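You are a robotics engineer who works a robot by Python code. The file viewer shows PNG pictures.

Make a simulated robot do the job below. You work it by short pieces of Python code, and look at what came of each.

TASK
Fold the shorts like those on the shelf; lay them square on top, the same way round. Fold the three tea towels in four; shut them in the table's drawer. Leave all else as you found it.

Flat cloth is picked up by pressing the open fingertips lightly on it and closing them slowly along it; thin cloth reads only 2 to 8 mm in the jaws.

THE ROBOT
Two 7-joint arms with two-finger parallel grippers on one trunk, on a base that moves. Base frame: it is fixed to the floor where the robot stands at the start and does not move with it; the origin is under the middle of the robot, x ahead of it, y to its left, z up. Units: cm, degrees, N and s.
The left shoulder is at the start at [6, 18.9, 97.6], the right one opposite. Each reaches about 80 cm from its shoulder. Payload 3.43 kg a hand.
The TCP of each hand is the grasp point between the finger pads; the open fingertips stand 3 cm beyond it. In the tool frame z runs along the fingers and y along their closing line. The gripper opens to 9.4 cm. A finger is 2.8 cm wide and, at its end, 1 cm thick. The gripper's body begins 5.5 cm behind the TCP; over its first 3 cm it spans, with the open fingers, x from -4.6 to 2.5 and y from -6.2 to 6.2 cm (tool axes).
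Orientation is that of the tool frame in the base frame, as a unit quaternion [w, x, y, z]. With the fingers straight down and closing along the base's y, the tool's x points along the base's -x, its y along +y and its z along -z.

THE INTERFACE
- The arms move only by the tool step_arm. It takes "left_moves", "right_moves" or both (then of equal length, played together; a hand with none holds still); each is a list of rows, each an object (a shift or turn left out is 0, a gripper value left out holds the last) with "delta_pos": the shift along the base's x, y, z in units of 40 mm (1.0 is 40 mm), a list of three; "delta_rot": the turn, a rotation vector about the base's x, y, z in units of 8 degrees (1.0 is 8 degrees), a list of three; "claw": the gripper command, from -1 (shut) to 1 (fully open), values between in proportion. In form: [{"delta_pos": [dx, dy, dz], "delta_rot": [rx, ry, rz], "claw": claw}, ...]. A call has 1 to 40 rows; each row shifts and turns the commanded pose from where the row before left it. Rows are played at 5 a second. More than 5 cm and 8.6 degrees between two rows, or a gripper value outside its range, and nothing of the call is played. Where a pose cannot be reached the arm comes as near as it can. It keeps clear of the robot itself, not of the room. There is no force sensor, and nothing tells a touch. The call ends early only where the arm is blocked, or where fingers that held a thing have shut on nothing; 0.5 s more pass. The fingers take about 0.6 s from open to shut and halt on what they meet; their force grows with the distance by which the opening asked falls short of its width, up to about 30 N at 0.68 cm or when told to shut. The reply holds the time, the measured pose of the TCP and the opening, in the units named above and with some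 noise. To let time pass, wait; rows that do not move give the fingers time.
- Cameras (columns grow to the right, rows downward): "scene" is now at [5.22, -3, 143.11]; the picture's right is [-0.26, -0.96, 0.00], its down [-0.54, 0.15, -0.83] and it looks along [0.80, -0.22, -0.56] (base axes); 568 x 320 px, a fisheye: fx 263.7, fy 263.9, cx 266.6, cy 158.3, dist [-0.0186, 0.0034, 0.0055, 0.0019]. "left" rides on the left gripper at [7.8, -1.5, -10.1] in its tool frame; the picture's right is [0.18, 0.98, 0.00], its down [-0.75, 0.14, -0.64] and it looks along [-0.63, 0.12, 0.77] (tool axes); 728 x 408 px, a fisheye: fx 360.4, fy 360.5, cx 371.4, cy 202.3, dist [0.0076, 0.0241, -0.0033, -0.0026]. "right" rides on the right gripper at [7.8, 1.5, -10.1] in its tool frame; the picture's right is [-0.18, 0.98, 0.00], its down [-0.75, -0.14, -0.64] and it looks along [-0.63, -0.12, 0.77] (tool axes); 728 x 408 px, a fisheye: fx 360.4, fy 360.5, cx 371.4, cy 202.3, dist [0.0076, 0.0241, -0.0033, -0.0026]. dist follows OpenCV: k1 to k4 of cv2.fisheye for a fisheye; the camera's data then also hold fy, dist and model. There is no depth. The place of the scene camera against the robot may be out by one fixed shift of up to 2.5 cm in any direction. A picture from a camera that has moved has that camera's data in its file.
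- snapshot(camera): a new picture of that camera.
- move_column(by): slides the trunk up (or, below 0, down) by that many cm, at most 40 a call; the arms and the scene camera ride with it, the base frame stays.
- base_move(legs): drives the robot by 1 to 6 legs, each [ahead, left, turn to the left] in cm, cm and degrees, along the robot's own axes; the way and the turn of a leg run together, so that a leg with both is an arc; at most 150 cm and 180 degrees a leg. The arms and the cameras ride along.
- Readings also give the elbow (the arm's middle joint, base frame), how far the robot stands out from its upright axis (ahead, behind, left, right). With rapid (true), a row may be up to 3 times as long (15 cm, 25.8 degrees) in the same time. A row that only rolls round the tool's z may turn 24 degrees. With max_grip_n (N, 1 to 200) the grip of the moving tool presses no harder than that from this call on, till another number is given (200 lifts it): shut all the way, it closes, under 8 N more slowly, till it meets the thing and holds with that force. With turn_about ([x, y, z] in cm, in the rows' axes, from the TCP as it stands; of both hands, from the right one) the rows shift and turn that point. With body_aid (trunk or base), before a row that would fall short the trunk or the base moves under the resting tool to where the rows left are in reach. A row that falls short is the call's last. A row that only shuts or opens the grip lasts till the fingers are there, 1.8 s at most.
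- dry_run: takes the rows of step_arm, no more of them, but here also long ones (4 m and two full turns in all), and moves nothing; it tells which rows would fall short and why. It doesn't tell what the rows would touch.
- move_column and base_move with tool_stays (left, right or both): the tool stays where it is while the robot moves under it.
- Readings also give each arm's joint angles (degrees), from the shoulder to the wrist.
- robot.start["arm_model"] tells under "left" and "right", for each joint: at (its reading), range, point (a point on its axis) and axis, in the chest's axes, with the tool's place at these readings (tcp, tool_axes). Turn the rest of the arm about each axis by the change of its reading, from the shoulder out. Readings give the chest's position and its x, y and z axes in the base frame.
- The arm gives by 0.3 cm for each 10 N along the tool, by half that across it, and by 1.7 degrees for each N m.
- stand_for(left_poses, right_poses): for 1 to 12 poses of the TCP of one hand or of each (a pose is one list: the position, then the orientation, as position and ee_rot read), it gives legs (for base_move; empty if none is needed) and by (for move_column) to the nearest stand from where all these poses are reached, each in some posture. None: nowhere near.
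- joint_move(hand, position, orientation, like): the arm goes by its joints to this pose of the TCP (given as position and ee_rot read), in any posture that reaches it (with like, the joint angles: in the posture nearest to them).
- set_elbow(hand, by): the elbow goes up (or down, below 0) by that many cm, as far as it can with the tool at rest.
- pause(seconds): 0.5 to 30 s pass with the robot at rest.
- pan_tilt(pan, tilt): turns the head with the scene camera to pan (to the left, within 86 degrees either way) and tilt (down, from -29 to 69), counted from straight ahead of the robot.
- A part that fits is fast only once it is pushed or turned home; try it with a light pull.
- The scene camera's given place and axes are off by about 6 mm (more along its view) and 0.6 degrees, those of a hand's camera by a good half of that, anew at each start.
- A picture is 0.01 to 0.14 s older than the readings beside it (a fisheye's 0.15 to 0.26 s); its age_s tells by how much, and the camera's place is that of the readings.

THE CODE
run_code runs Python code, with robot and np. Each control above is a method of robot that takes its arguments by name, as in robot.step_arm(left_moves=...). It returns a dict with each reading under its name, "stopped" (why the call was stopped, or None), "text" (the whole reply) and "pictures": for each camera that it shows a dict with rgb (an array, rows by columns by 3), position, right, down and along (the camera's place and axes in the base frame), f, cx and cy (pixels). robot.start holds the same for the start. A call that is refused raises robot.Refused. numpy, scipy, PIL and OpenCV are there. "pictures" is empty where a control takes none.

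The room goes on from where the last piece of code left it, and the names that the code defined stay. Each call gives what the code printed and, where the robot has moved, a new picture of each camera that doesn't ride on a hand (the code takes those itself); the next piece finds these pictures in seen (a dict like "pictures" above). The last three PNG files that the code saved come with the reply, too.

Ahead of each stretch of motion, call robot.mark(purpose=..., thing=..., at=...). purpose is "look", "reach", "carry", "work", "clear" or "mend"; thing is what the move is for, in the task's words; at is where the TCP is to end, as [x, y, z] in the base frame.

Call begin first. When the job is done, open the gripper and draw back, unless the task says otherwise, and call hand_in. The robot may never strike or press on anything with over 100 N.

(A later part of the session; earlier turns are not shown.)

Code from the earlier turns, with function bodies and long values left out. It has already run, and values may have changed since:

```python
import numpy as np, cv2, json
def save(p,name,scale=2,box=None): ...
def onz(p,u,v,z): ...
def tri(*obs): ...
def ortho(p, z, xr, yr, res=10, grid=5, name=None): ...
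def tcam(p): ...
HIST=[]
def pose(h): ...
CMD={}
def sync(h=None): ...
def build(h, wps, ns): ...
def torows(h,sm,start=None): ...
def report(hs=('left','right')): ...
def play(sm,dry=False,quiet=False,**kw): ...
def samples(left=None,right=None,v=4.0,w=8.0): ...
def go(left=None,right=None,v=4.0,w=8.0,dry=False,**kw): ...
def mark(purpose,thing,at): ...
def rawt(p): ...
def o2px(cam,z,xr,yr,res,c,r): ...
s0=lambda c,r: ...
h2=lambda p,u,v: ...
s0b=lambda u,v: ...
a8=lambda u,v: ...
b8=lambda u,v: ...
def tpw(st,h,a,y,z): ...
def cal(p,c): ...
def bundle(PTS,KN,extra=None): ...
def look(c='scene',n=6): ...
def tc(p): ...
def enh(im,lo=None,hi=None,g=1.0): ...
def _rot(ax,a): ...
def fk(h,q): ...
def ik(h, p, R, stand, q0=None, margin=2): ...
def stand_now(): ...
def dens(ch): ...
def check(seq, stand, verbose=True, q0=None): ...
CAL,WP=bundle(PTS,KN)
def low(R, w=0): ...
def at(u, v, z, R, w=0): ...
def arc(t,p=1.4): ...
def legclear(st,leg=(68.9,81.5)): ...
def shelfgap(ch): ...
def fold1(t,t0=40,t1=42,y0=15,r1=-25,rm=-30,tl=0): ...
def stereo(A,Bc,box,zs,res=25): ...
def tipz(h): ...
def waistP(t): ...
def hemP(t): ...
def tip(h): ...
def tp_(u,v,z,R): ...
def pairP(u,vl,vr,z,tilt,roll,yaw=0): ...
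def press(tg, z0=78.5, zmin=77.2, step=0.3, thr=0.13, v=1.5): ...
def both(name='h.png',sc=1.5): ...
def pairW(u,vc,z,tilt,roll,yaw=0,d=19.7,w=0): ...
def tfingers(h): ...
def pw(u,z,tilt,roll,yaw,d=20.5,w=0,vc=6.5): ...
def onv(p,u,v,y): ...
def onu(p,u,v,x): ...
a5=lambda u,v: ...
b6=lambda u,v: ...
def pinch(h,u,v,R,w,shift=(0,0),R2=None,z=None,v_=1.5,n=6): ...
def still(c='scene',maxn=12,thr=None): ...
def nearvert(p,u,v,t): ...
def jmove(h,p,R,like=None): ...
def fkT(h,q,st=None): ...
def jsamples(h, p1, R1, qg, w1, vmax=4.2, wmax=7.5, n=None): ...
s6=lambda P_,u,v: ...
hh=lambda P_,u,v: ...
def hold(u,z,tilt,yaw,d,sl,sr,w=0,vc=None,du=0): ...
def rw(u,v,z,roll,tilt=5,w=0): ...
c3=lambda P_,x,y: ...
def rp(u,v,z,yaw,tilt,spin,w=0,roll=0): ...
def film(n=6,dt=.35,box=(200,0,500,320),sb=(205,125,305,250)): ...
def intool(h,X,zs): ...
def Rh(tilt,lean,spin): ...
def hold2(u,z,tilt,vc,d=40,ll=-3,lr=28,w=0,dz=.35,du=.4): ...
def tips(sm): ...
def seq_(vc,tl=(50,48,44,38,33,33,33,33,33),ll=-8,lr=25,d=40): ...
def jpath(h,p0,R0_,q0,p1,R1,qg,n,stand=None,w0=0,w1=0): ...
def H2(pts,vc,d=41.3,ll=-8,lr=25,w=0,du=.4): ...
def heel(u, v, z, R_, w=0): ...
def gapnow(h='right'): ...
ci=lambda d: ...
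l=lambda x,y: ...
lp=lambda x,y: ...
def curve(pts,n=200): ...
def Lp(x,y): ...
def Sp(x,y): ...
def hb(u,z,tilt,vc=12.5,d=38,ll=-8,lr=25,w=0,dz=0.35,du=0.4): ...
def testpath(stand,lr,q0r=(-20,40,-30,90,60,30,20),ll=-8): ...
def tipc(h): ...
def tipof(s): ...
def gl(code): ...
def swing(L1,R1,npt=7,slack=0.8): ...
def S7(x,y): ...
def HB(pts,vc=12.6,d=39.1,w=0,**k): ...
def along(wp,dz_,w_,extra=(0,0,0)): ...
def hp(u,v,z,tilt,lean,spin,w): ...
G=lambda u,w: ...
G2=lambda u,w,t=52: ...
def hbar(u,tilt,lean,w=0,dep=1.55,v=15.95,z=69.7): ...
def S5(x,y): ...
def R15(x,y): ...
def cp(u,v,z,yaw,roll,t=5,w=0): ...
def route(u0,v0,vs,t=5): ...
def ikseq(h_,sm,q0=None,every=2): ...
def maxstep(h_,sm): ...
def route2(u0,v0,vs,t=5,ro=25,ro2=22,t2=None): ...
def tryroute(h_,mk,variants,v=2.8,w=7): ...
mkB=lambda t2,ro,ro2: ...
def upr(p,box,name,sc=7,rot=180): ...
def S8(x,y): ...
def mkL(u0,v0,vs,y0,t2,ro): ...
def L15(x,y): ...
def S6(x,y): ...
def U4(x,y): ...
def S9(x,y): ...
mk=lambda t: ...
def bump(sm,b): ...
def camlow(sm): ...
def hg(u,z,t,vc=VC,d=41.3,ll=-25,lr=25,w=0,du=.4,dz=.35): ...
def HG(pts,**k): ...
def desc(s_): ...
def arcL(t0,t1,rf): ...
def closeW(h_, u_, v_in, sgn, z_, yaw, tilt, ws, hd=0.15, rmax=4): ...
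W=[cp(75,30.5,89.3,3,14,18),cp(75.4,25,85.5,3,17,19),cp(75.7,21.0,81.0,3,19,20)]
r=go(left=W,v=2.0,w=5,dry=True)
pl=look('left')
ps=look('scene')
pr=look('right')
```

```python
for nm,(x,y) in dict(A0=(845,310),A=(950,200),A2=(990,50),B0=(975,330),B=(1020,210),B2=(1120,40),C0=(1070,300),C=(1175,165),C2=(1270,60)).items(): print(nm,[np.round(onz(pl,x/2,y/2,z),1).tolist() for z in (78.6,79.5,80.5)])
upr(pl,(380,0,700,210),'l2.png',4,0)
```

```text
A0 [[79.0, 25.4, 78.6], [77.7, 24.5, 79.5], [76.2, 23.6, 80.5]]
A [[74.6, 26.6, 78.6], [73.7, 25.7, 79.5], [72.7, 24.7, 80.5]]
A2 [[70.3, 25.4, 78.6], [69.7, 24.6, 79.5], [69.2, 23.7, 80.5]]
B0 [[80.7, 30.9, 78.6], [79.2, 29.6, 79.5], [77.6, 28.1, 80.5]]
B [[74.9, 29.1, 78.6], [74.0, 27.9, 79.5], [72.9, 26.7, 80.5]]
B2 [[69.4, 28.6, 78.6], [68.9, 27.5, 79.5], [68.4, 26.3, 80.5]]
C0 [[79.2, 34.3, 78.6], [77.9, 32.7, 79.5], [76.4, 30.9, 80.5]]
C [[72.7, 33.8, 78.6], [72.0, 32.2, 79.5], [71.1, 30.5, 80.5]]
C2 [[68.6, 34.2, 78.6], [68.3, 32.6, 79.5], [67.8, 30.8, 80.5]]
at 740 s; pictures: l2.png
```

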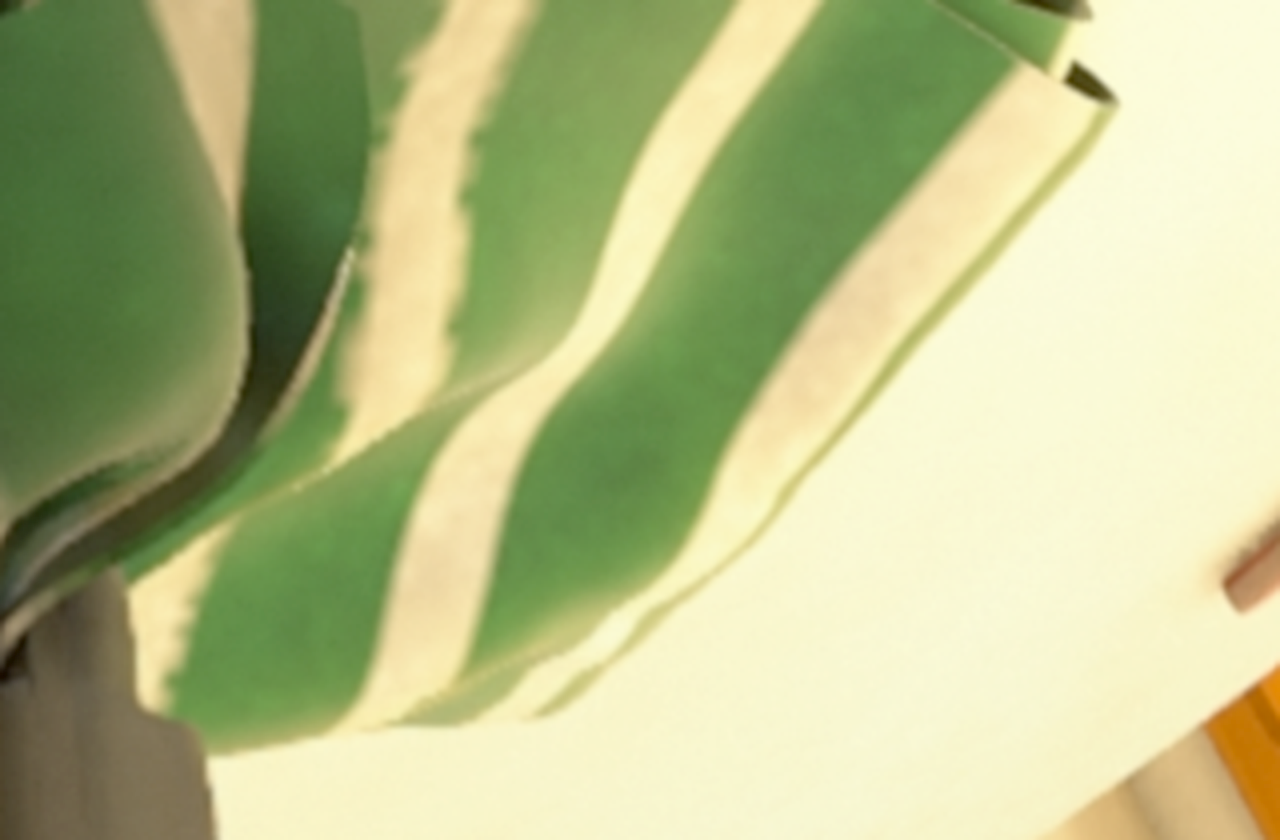

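```python
W=[cp(75.5,25,85.3,3,17,19),cp(75.2,31,89,3,14,18),cp(75,35,88.8,3,12,17),cp(75.2,30,87.6,3,15,18),cp(75.5,25.8,84.4,3,18,19),cp(75.7,23.0,80.6,3,21,20)]
r=go(left=W,v=2.0,w=5,dry=True)
if 'every row' in r['text']: go(left=W,v=2.0,w=5)
pl=look('left'); save(pl,'l.png',2)
ortho(pl,79,(62,88),(10,44),30,2,'o.png')
```

```text
dry 19 every row is in reach
left [74.61 21.87 83.28] off [-0.12 -0.06  0.05] 0.4 w 0.42 q [-29.0, 75.4, 14.7, 50.1, -44.4, 41.4, 62.4]
at 744 s; pictures: scene, l.png, o.png
```

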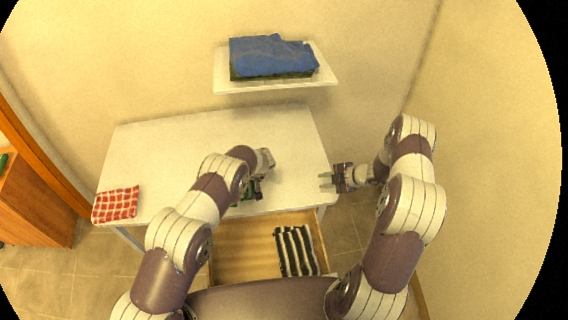

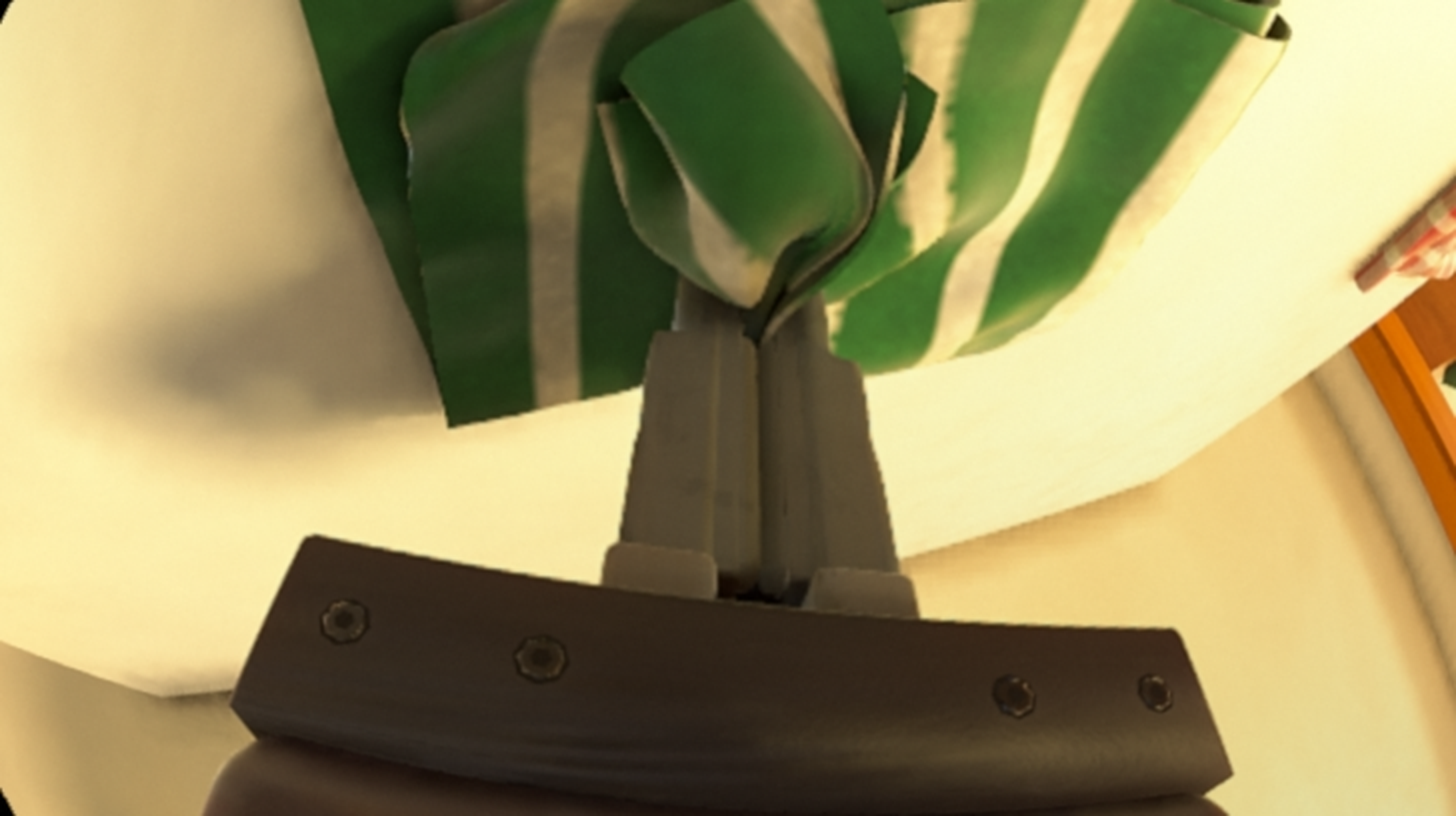

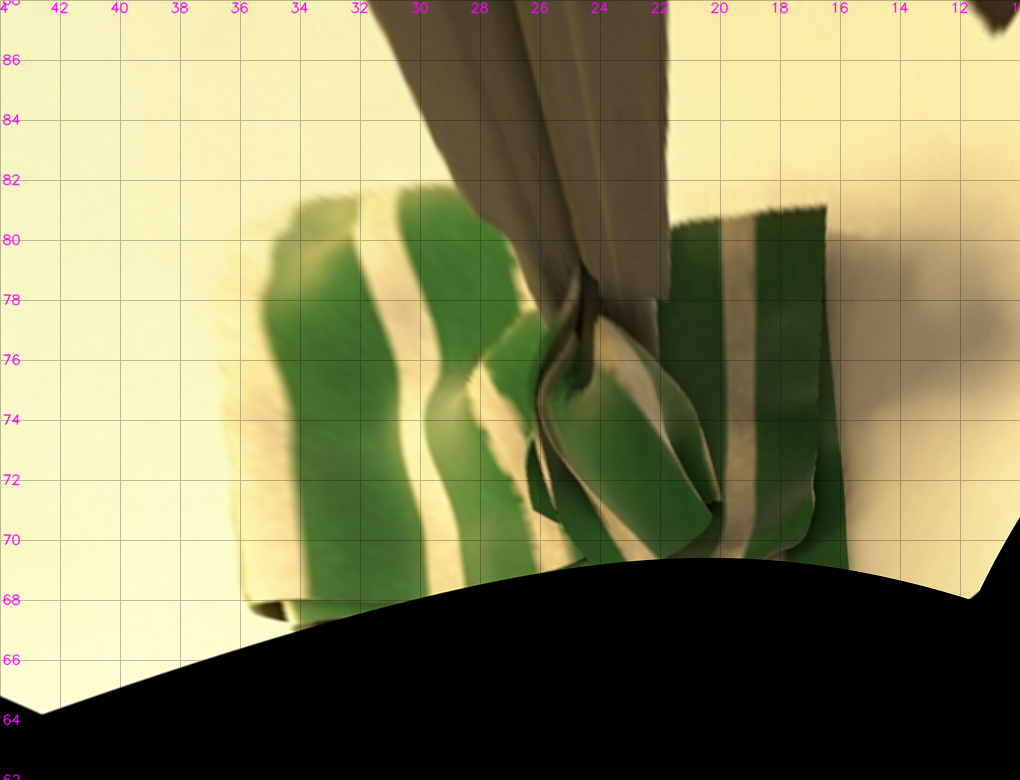

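```python
mark('clear','green tea towel',(73,13,86))
W=[cp(75.7,22.6,80.8,3,21,20,2.0)+(None,2),cp(75.5,19,80.7,3,20,20,2.0),cp(75.3,15.5,80.7,3,16,21,2.0),cp(74.5,13.5,83,3,12,21,2.0),cp(73,15,88,3,8,20,3.0)]
r=go(left=W,v=1.8,w=5,dry=True)
if 'every row' in r['text']: go(left=W,v=1.8,w=5)
pl=look('left'); save(pl,'l.png',2)
ortho(pl,78.6,(62,88),(8,42),30,2,'o.png')
```

```text
dry 12 every row is in reach
left [71.96 14.51 90.77] off [-0.04 -0.04 -0.02] 0.2 w 3.01 q [-33.8, 59.0, 17.9, 61.4, -33.3, 34.4, 61.8]
at 747 s; pictures: scene, l.png, o.png
```

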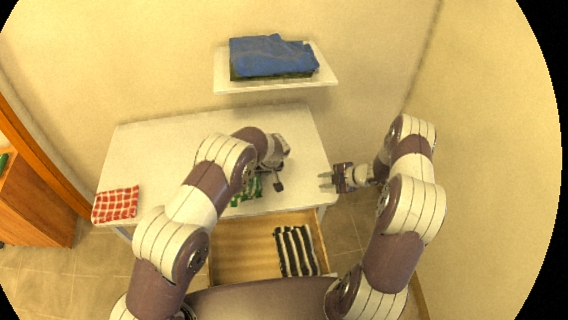

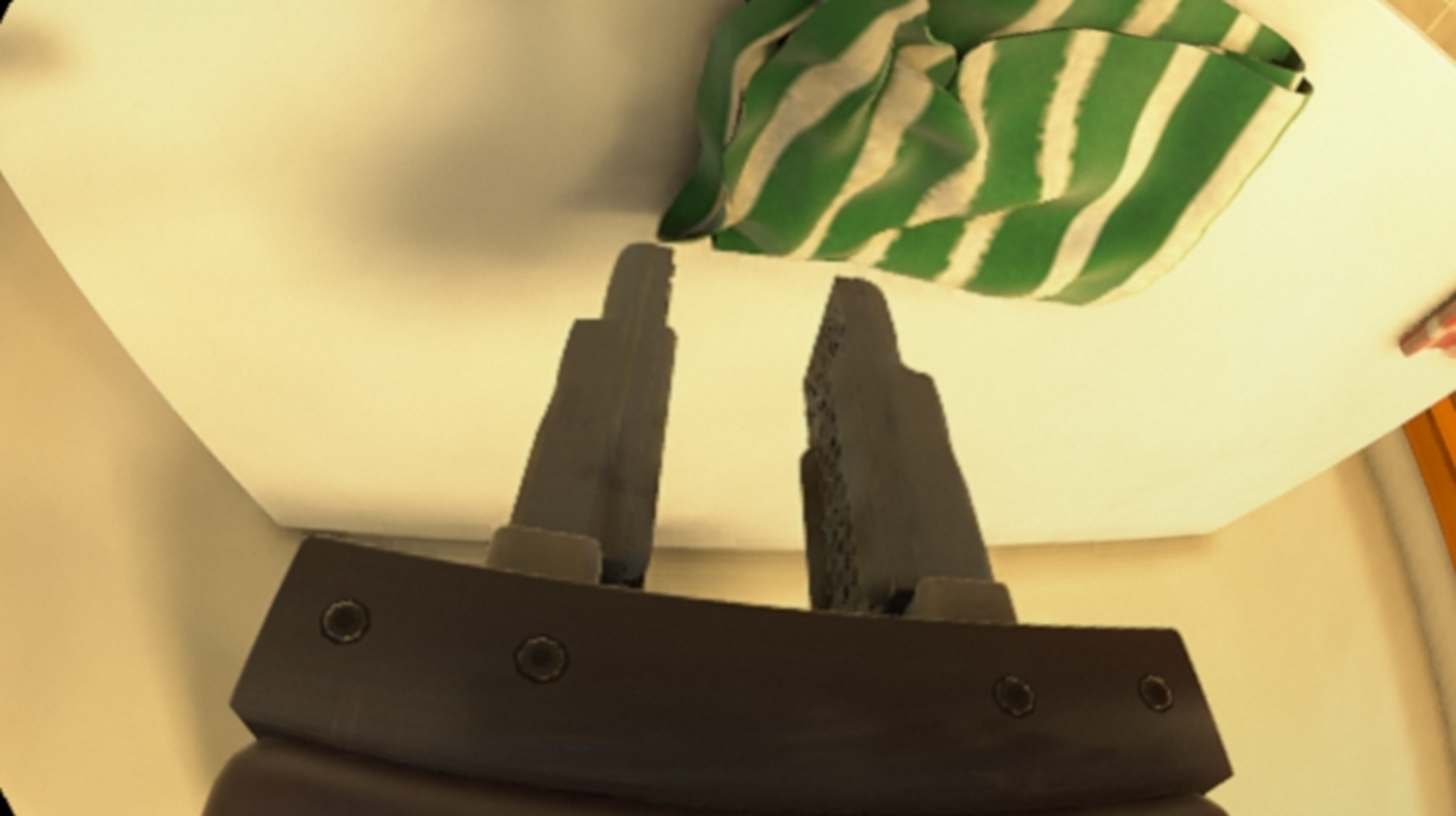

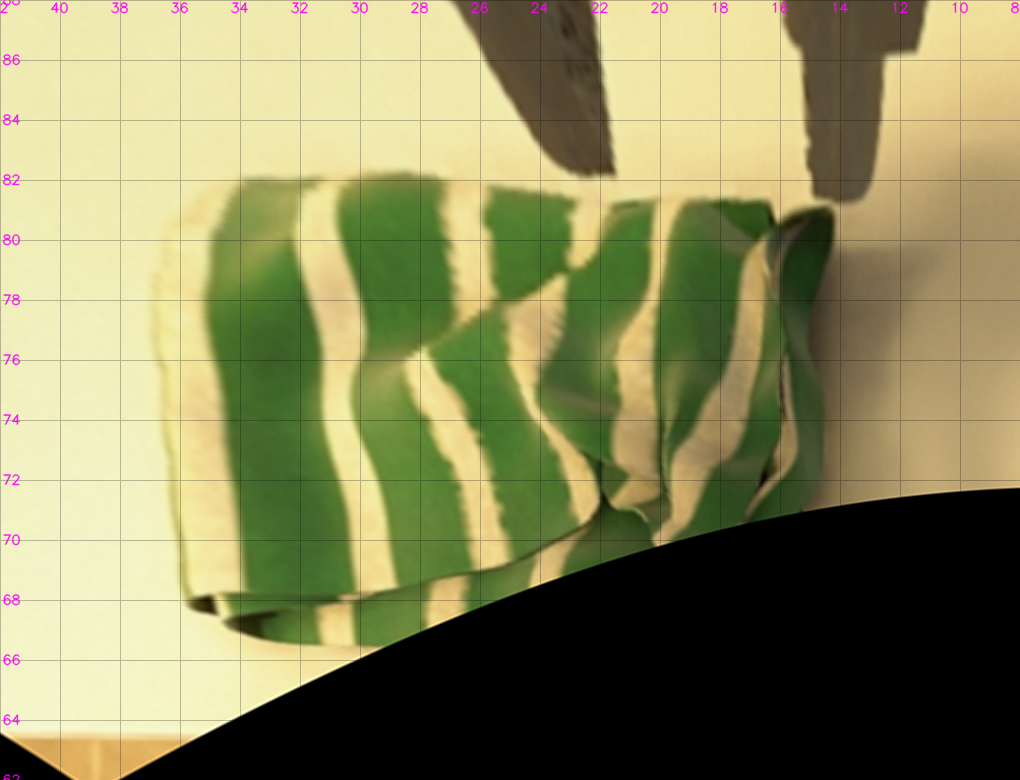

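```python
WL=cp(73.5,35,86,3,-3,4,6.5); WR=cp(73.5,11.5,86,3,5,4,7.0)
smR=jsamples('right',WR[0],WR[1],[-5,65,13,66,10,30,-5],7.0)
n_=len(smR)
smL=build('left',[WL],[n_-5])+[WL]*5
print([desc(s)[0] for s in smR],maxstep('right',smR))
print(ikseq('right',smR,every=2))
r=play({'left':smL,'right':smR},dry=True)
```

```text
right q [-9. 61. 12. 69.  8. 34. -1.] rows 15
[[70.2, -7.2, 87.3], [72.4, -8.0, 87.1], [74.4, -8.6, 87.0], [75.9, -8.9, 86.9], [77.1, -9.0, 86.8], [78.0, -8.7, 86.8], [78.5, -8.1, 86.6], [78.7, -7.1, 86.5], [78.6, -5.6, 86.3], [78.3, -3.7, 86.0], [77.7, -1.4, 85.8], [76.9, 1.3, 85.7], [75.9, 4.4, 85.6], [74.8, 7.8, 85.7], [73.5, 11.5, 86.0]] (np.float64(3.7), np.float64(7.2))
[([28, 45, 36, 80, -88, -36, -25], 0.0), ([22, 46, 35, 76, -76, -26, -20], 0.0), ([17, 47, 35, 73, -65, -15, -14], 0.0), ([12, 50, 31, 71, -57, -5, -4], 0.0), ([6, 59, 13, 80, -47, 3, 3], 0.0), ([1, 66, 0, 84, -22, 12, -4], 0.0), ([-4, 68, -3, 82, -6, 22, -4], 0.0), ([-9, 69, -4, 79, 9, 32, -1], 0.0)]
dry 15 every row is in reach
at 747 s; pictures: scene
```

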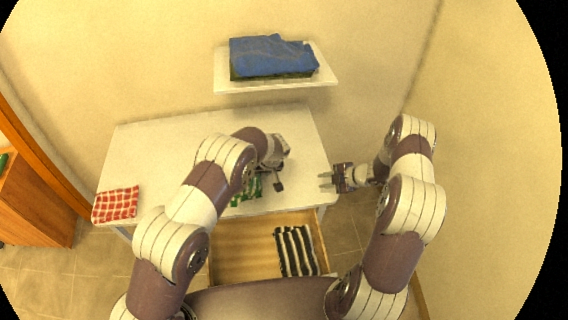

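```python
mark('reach','green tea towel',(73.5,23,86))
play({'left':smL,'right':smR})
pl=look('left'); save(pl,'l.png',2); pr=look('right'); save(pr,'r.png',2)
ps=look('scene',12); upr(ps,(180,140,290,225),'s.png',10,0)
```

```text
left [73.18 35.1  89.06] off [-0.1  -0.04  0.07] 0.3 w 6.51 q [-4.2, 57.3, 16.4, 69.5, 4.5, 32.4, 3.4]
right [73.32 11.14 88.9 ] off [ 0.02 -0.09 -0.08] 0.3 w 7.0 q [-8.7, 68.2, -4.0, 79.5, 8.1, 32.1, -0.8]
at 752 s; pictures: scene, l.png, r.png, s.png
```

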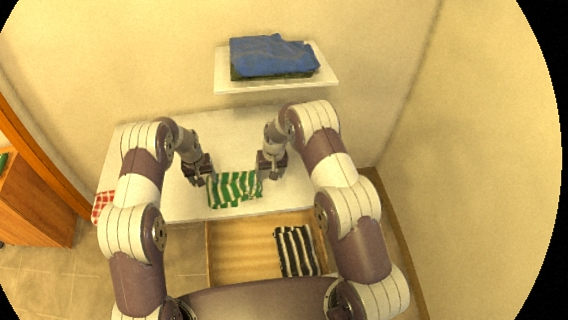

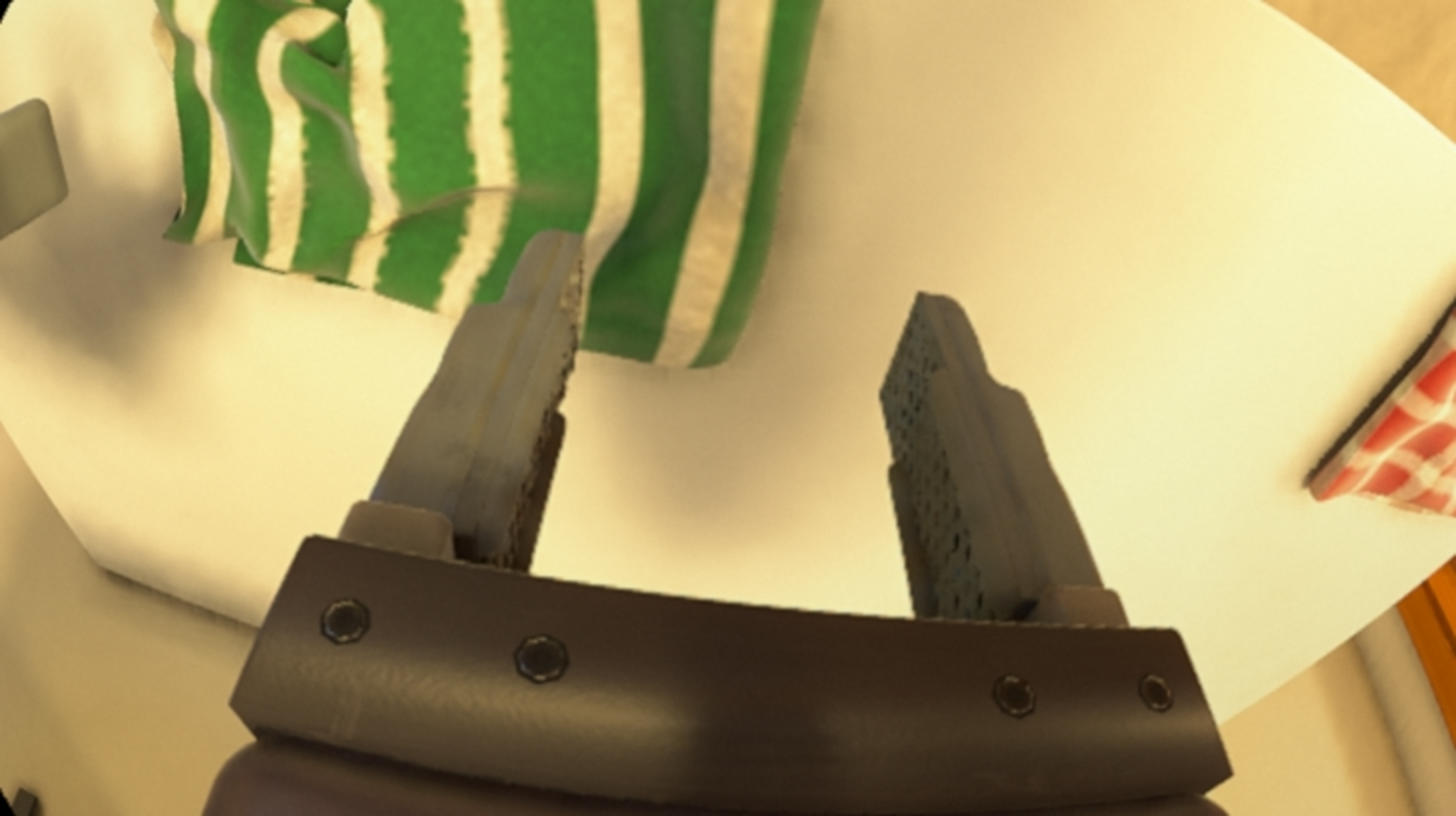

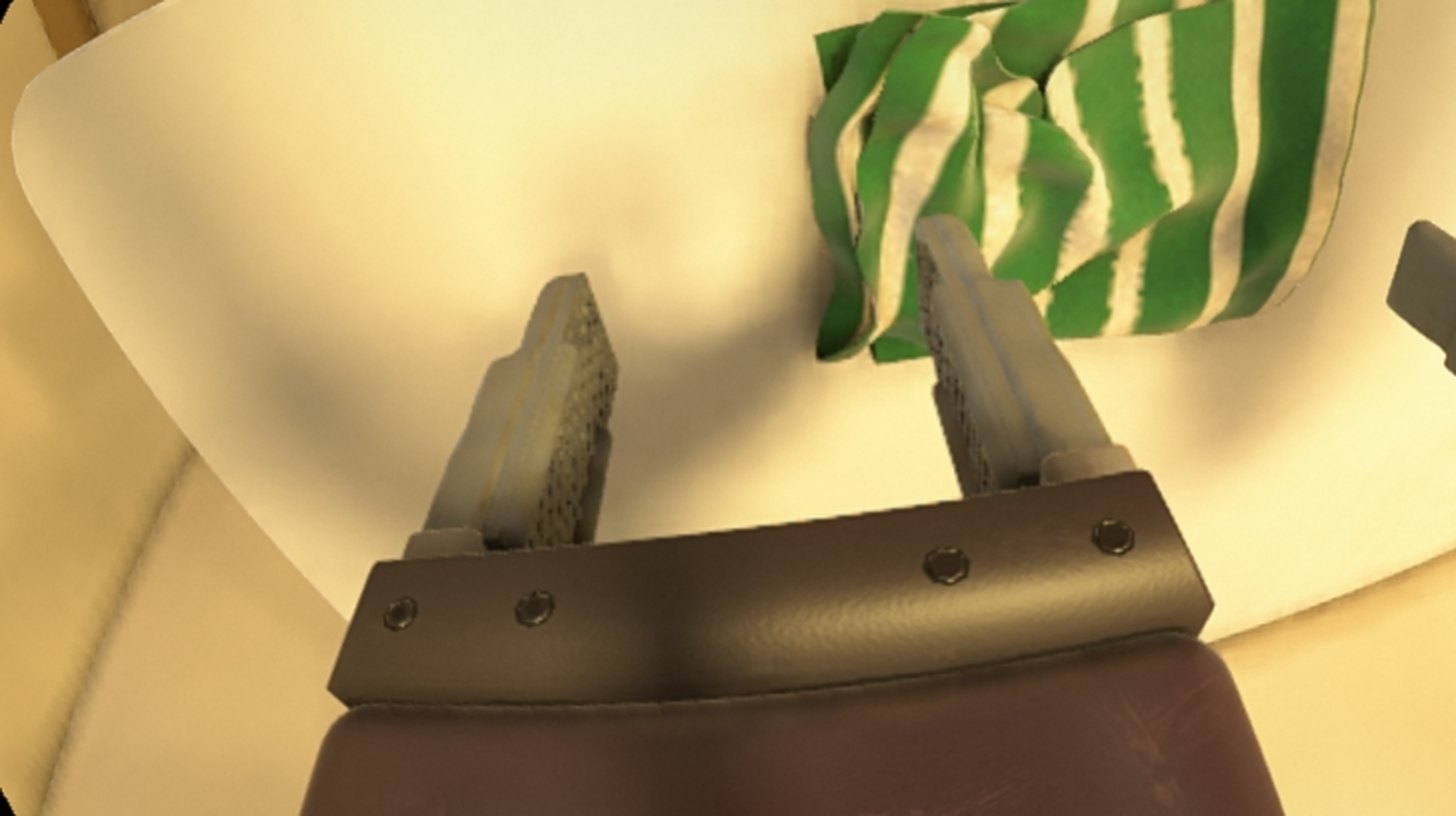

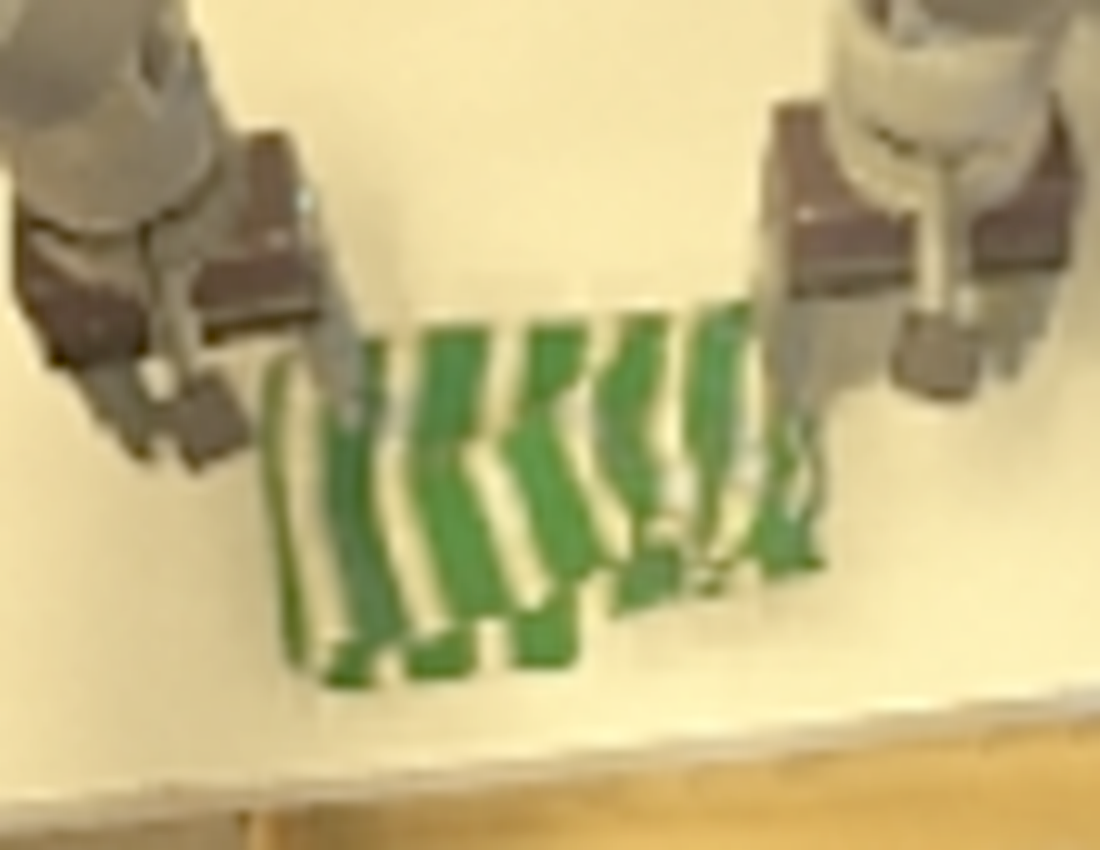

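```python
upr(pr,(385,0,705,200),'r2.png',4,180)
ortho(pr,79.2,(62,86),(8,42),32,2,'o.png')
pl_prev=tcam(cal(HIST[-4],CAL))
print(HIST[-4]['cam'])
for nm,a,b in [('far top corner',(820,358),(165,236)),('far low corner',(874,362),(234,262)),('pleat',(1045,85),(348,8)),('pleat2',(1040,118),(330,66))]:
    print(nm,tri(hh(pr,*a),hh(pl,*b)))
```

```text
left
far top corner (array([80.15, 13.39, 79.66]), [0.39, 0.39])
far low corner (array([81.87, 15.57, 78.35]), [0.38, 0.38])
pleat (array([71.61, 21.64, 77.94]), [0.56, 0.56])
pleat2 (array([72.96, 21.33, 78.43]), [0.17, 0.17])
at 752 s; pictures: r2.png, o.png
```

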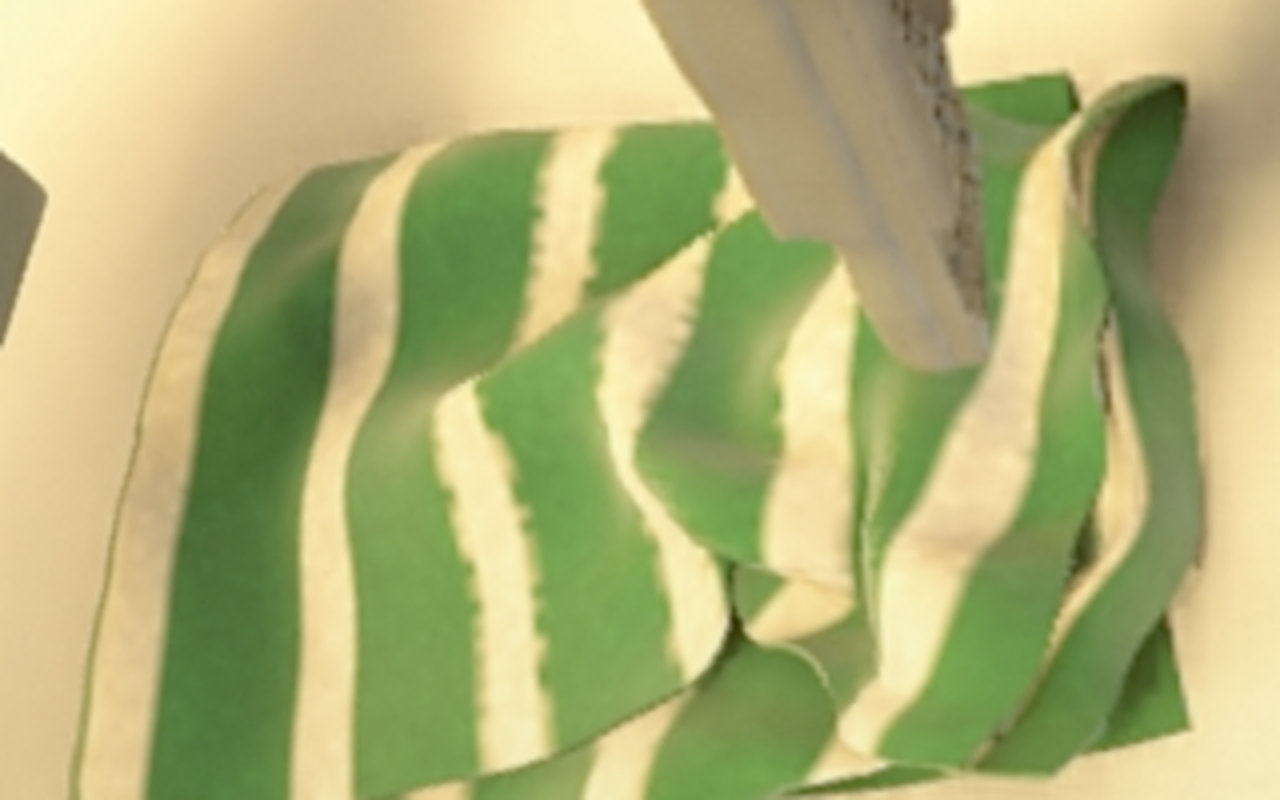

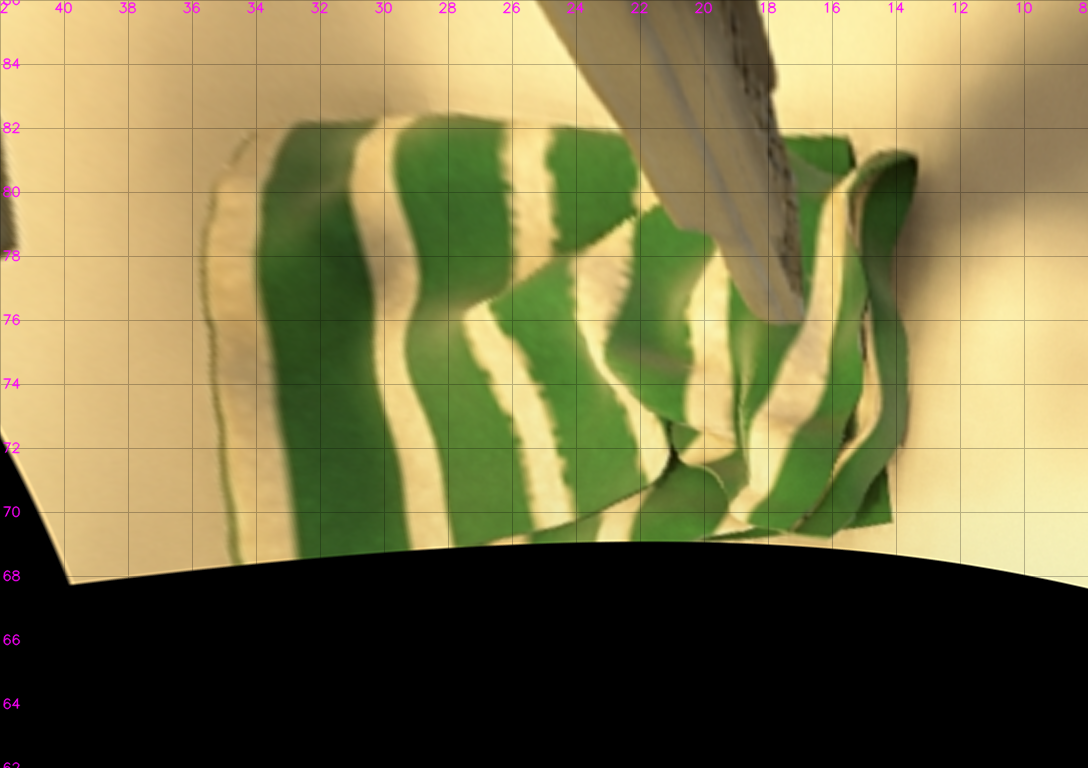

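```python
for xy in [(785,170),(820,5),(745,320)]: print(np.round(onz(pl,xy[0]/2,xy[1]/2,78.4),1))
UL,UR,VL,VR=74.8,75.6,31.9,20.0
wl=[5.5,5.0,4.5,4.0,3.5,3.0,2.5,2.0,1.5,1.1,.8,.6]; wr=[7.4,6.8,6.2,5.6,5.0,4.3,3.6,2.9,2.2,1.6,1.1,.7]
CL=closeW('left',UL,VL,1,77.2,3,1.5,wl,hd=.35,rmax=11); CR=closeW('right',UR,VR,-1,77.9,3,1.5,wr,hd=.35,rmax=11)
def two(u,z,t,vl,vr,ro,w=0,yaw=0,du=.35,dz=.35):
    return cp(u-du,vl,z-dz,yaw,-ro,t,w),cp(u+du,vr,z+dz,yaw,ro,t,w)
def TWO(pts):
    W_=[two(*p) for p in pts]; return dict(left=[x[0] for x in W_],right=[x[1] for x in W_])
TT=TWO([(74.5,84,6,31.6,20.3,15),(64,86,12,31,19.7,16),(53,83,14,30,18.7,16),(52,72,20,30,18.5,16),(61,70.5,27,30,18.3,15),(61.3,67.3,27,30.2,18.1,13)])
r=go(left=CL+TT['left'],right=CR+TT['right'],v=3,w=6,dry=True)
```

```text
[73.4 35.7 78.4]
[68.5 35.3 78.4]
[79.1 35.9 78.4]
dry 35 right hand would fall short: row 34 (row 34: joint 3, 5 at its end (1 is at the shoulder); short by 0.8 cm and 1.0 degrees; another posture of the arm reaches the last pose; with body_aid the robot looks for a place from which the rows are in reach)
at 752 s; pictures: scene
```

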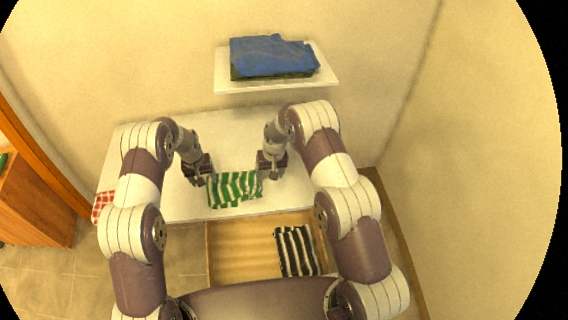

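```python
def mkTT(ro,t1,t2,um=53):
    return TWO([(74.5,84,6,31.6,20.3,15),(64,86,8,31,19.7,ro),(um,83,t1,30,18.7,ro),(um-1,72,t1+2,30,18.5,ro),(57,70.5,(t1+t2)/2+2,30,18.3,ro),(61,69.8,t2,30,18.3,ro),(61.3,67.3,t2,30.2,18.1,ro)])
for a in [(20,5,22),(16,2,22),(22,10,22),(12,14,24)]:
    TT=mkTT(*a); print(a); r=go(left=CL+TT['left'],right=CR+TT['right'],v=3,w=6,dry=True)
    sm_=samples(CL+TT['left'],CR+TT['right'],3,6)
    print(' R',[x[0] for x in ikseq('right',sm_['right'],every=5)][2:]); print(' L',[x[0] for x in ikseq('left',sm_['left'],every=5)][2:])
```

```text
(20, 5, 22)
dry 35 every row is in reach
 R [[-16, 92, -9, 51, 7, 44, 8], [-14, 85, -7, 60, 19, 38, -2], [-14, 57, 8, 94, 62, 18, -43], [-17, 31, 51, 95, 112, 19, -93], [-18, 47, 70, 61, 134, 21, -115], [-16, 60, 71, 40, 148, 22, -126]]
 L [[-5, 77, 12, 52, 11, 37, -1], [-3, 72, 15, 57, 22, 35, -12], [-1, 42, 38, 79, 55, 23, -49], [-3, 17, 75, 81, 86, 20, -80], [-4, 38, 93, 41, 106, 20, -99], [-4, 58, 88, 21, 122, 20, -112]]
(16, 2, 22)
dry 35 every row is in reach
 R [[-16, 92, -9, 51, 7, 44, 8], [-14, 85, -7, 60, 19, 38, -2], [-16, 57, 6, 95, 53, 16, -33], [-19, 33, 46, 95, 95, 14, -75], [-20, 43, 77, 53, 119, 13, -97], [-19, 57, 89, 15, 136, 10, -113]]
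 L [[-5, 77, 12, 52, 11, 37, -1], [-3, 72, 15, 57, 22, 35, -12], [-3, 42, 36, 80, 50, 20, -43], [-6, 20, 68, 83, 74, 16, -67], [-7, 37, 93, 40, 95, 15, -86], [-7, 56, 89, 22, 131, 16, -120]]
(22, 10, 22)
dry 35 every row is in reach
 R [[-16, 92, -9, 51, 7, 44, 8], [-14, 85, -7, 60, 19, 38, -2], [-14, 56, 9, 94, 66, 19, -47], [-17, 26, 60, 93, 129, 23, -109], [-17, 48, 70, 64, 145, 28, -125], [-15, 63, 63, 48, 148, 26, -127]]
 L [[-5, 77, 12, 52, 11, 37, -1], [-3, 72, 15, 57, 22, 35, -12], [-1, 42, 38, 78, 57, 24, -51], [-2, 10, 85, 77, 99, 21, -93], [-3, 40, 92, 45, 122, 24, -116], [-3, 59, 82, 29, 125, 24, -117]]
(12, 14, 24)
dry 35 every row is in reach
 R [[-16, 92, -9, 51, 7, 44, 8], [-14, 85, -7, 60, 19, 38, -2], [-17, 58, 4, 95, 41, 15, -21], [-26, 2, 93, 68, 101, 4, -72], [-25, 36, 93, 41, 162, 13, -135], [-22, 58, 93, 8, 162, 5, -137]]
 L [[-5, 77, 12, 52, 11, 37, -1], [-3, 72, 15, 57, 22, 35, -12], [-5, 42, 34, 82, 43, 18, -35], [-12, 1, 93, 75, 123, 10, -109], [-12, 37, 91, 50, 159, 20, -145], [-10, 57, 81, 35, 159, 19, -146]]
at 752 s; pictures: scene
```

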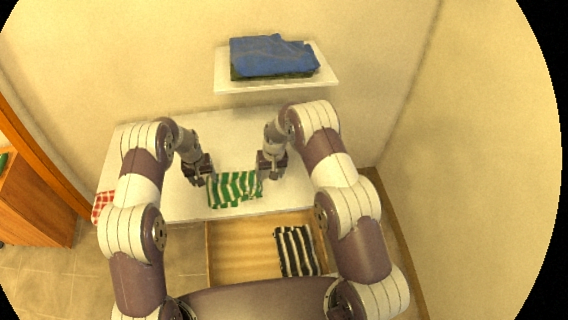

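```python
def bodypts(s_):
    P_=[]
    for zz_ in (-5.5,-8.5):
        for x in np.linspace(-4.6,2.5,4):
            for y in np.linspace(-6.2,6.2,13): P_.append([x,y,zz_])
    for zz_ in np.linspace(-5.5,3,6):
        for x in (-1.4,1.4):
            for y in (-1,1): P_.append([x,y*(s_[2]/2+1+(3-zz_)*.15),zz_])
    for d in [(0,0,0),(2,0,0),(0,0,2),(0,2,0),(0,-2,0),(0,0,-2)]:
        for y in (-1.5,1.5): P_.append(np.array([7.8,y,-10.1])+d)
    return s_[0]+s_[1].apply(np.array(P_,float))
BOX=dict(table=((63.3,-15.5,75),(121,87,77.6)),lwall=((36,36.3,65),(73,37.6,73.5)),rwall=((36,-5.8,65),(73,-4.5,73.5)),front=((35.6,-7,64),(37.2,39.5,74.8)))
def gaps(sm_,off=(0,0,0)):
    out={}
    for k,(lo,hi) in BOX.items():
        g=[np.linalg.norm(np.maximum(np.maximum(np.array(lo)-P_,P_-np.array(hi)),0),axis=1).min() for P_ in (bodypts(s_)+np.array(off) for s_ in sm_)]
        out[k]=(round(float(min(g)),1),int(np.argmin(g)))
    return out
def two(u,z,t,vl,vr,rl,rr,w=0,yaw=0,du=.35,dz=.35):
    return cp(u-du,vl,z-dz,yaw,rl,t,w),cp(u+du,vr,z+dz,yaw,rr,t,w)
def mkTT(rl,rr,t1,t2,um=53):
    return TWO([(74.5,84,5,31.5,20.2,-12,16,0,2),(64,86.5,7,30.5,19.3,rl-2,rr-4),(um,84,t1,29.6,18.5,rl,rr),(um-.5,73.5,t1+3,29.4,18.3,rl,rr),(57,70.8,(t1+t2)/2+2,29.4,18.3,rl,rr),(61.2,70.2,t2,29.4,18.2,rl,rr),(61.4,68.7,t2,29.5,18.0,rl,rr)])
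for a in [(-8,24,5,24),(-4,26,5,24),(0,28,12,24),(-8,24,12,24),(-10,22,2,23)]:
    TT=mkTT(*a); print(a); r=go(left=CL+TT['left'],right=CR+TT['right'],v=3,w=6,dry=True)
    sm_=samples(CL+TT['left'],CR+TT['right'],3,6); k0=len(sm_['left'])-18
    print(gaps(sm_['left'][k0:]),gaps(sm_['right'][k0:],(-.6,0,-.7)))
```

```text
(-8, 24, 5, 24)
dry 35 every row is in reach
{'table': (1.5, 17), 'lwall': (0.7, 17), 'rwall': (28.9, 17), 'front': (8.1, 14)} {'table': (1.4, 17), 'lwall': (15.8, 17), 'rwall': (12.3, 17), 'front': (7.6, 14)}
(-4, 26, 5, 24)
dry 35 left hand would fall short: row 31 (row 31: joint 3 at its end (1 is at the shoulder); short by 1.1 cm and 2.0 degrees; another posture of the arm reaches the last pose; with body_aid the robot looks for a place from which the rows are in reach)
{'table': (1.5, 17), 'lwall': (1.2, 17), 'rwall': (28.4, 17), 'front': (8.3, 14)} {'table': (1.4, 17), 'lwall': (16.1, 17), 'rwall': (12.0, 17), 'front': (7.5, 14)}
(0, 28, 12, 24)
dry 35 every row is in reach
{'table': (1.6, 17), 'lwall': (1.7, 17), 'rwall': (27.8, 17), 'front': (7.4, 14)} {'table': (1.4, 17), 'lwall': (16.4, 17), 'rwall': (11.6, 17), 'front': (6.2, 13)}
(-8, 24, 12, 24)
dry 35 every row is in reach
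{'table': (1.5, 17), 'lwall': (0.7, 17), 'rwall': (28.9, 17), 'front': (7.2, 14)} {'table': (1.4, 17), 'lwall': (15.8, 17), 'rwall': (12.3, 17), 'front': (6.5, 13)}
(-10, 22, 2, 23)
dry 35 every row is in reach
{'table': (1.3, 17), 'lwall': (0.5, 17), 'rwall': (29.2, 17), 'front': (8.6, 14)} {'table': (1.2, 17), 'lwall': (15.5, 17), 'rwall': (12.8, 17), 'front': (8.2, 14)}
at 752 s; pictures: scene
```

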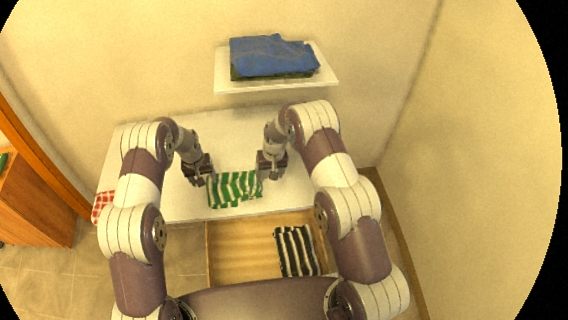

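```python
RL0=CL[0][1];RR0=CR[0][1]
cl=(CL[0][0]+RL0.apply([0,0,3]))[:2]; cr=(CR[0][0]+RR0.apply([0,0,3]))[:2]
mark('reach','green tea towel',(75,25,80.6))
go(left=[(at(cl[0],cl[1],82,RL0,5.5),RL0,5.5),(at(cl[0],cl[1],78.7,RL0,5.5),RL0,5.5,1.5)],right=[(at(cr[0],cr[1],83,RR0,7.4),RR0,7.4),(at(cr[0],cr[1],79.3,RR0,7.4),RR0,7.4,1.5)],v=3,quiet=True)
def press2(tg,z0,zmin,step=.3,thr=.3):
    z=dict(z0);done={h:False for h in tg}
    while True:
        go(**{h:[(at(tg[h][0],tg[h][1],z[h],tg[h][2],tg[h][3]),tg[h][2],tg[h][3])] for h in tg},v=1.5,quiet=True)
        for h in tg:
            off=pose(h)[0]-CMD[h][0];p_,R_=pose(h);w_=tg[h][3]
            print(h,round(z[h],2),'tips',[round(float((p_+R_.apply([0,y,3]))[2]),2) for y in (-w_/2,w_/2)],off.round(2),end=' | ')
            if off[2]>thr or z[h]-step<zmin[h]-1e-6:done[h]=True
            if not done[h]:z[h]-=step
        print()
        if all(done.values()):return z
zz=press2({'left':(cl[0],cl[1],RL0,5.5),'right':(cr[0],cr[1],RR0,7.4)},{'left':77.75,'right':78.4},{'left':77.0,'right':77.4})
pl=look('left'); save(pl,'l.png',2); pr=look('right'); save(pr,'r.png',2)
```

```text
left 77.75 tips [78.2, 77.91] [-0.16 -0.09  0.07] | right 78.4 tips [78.6, 78.93] [ 0.01 -0.09  0.13] | 
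left 77.45 tips [77.96, 77.67] [-0.1  -0.1   0.13] | right 78.1 tips [78.53, 78.9] [ 0.06 -0.07  0.38] | 
left 77.15 tips [77.94, 77.67] [-0.09 -0.11  0.42] | right 78.1 tips [78.55, 78.92] [ 0.02 -0.09  0.4 ] |
at 756 s; pictures: scene, l.png, r.png
```

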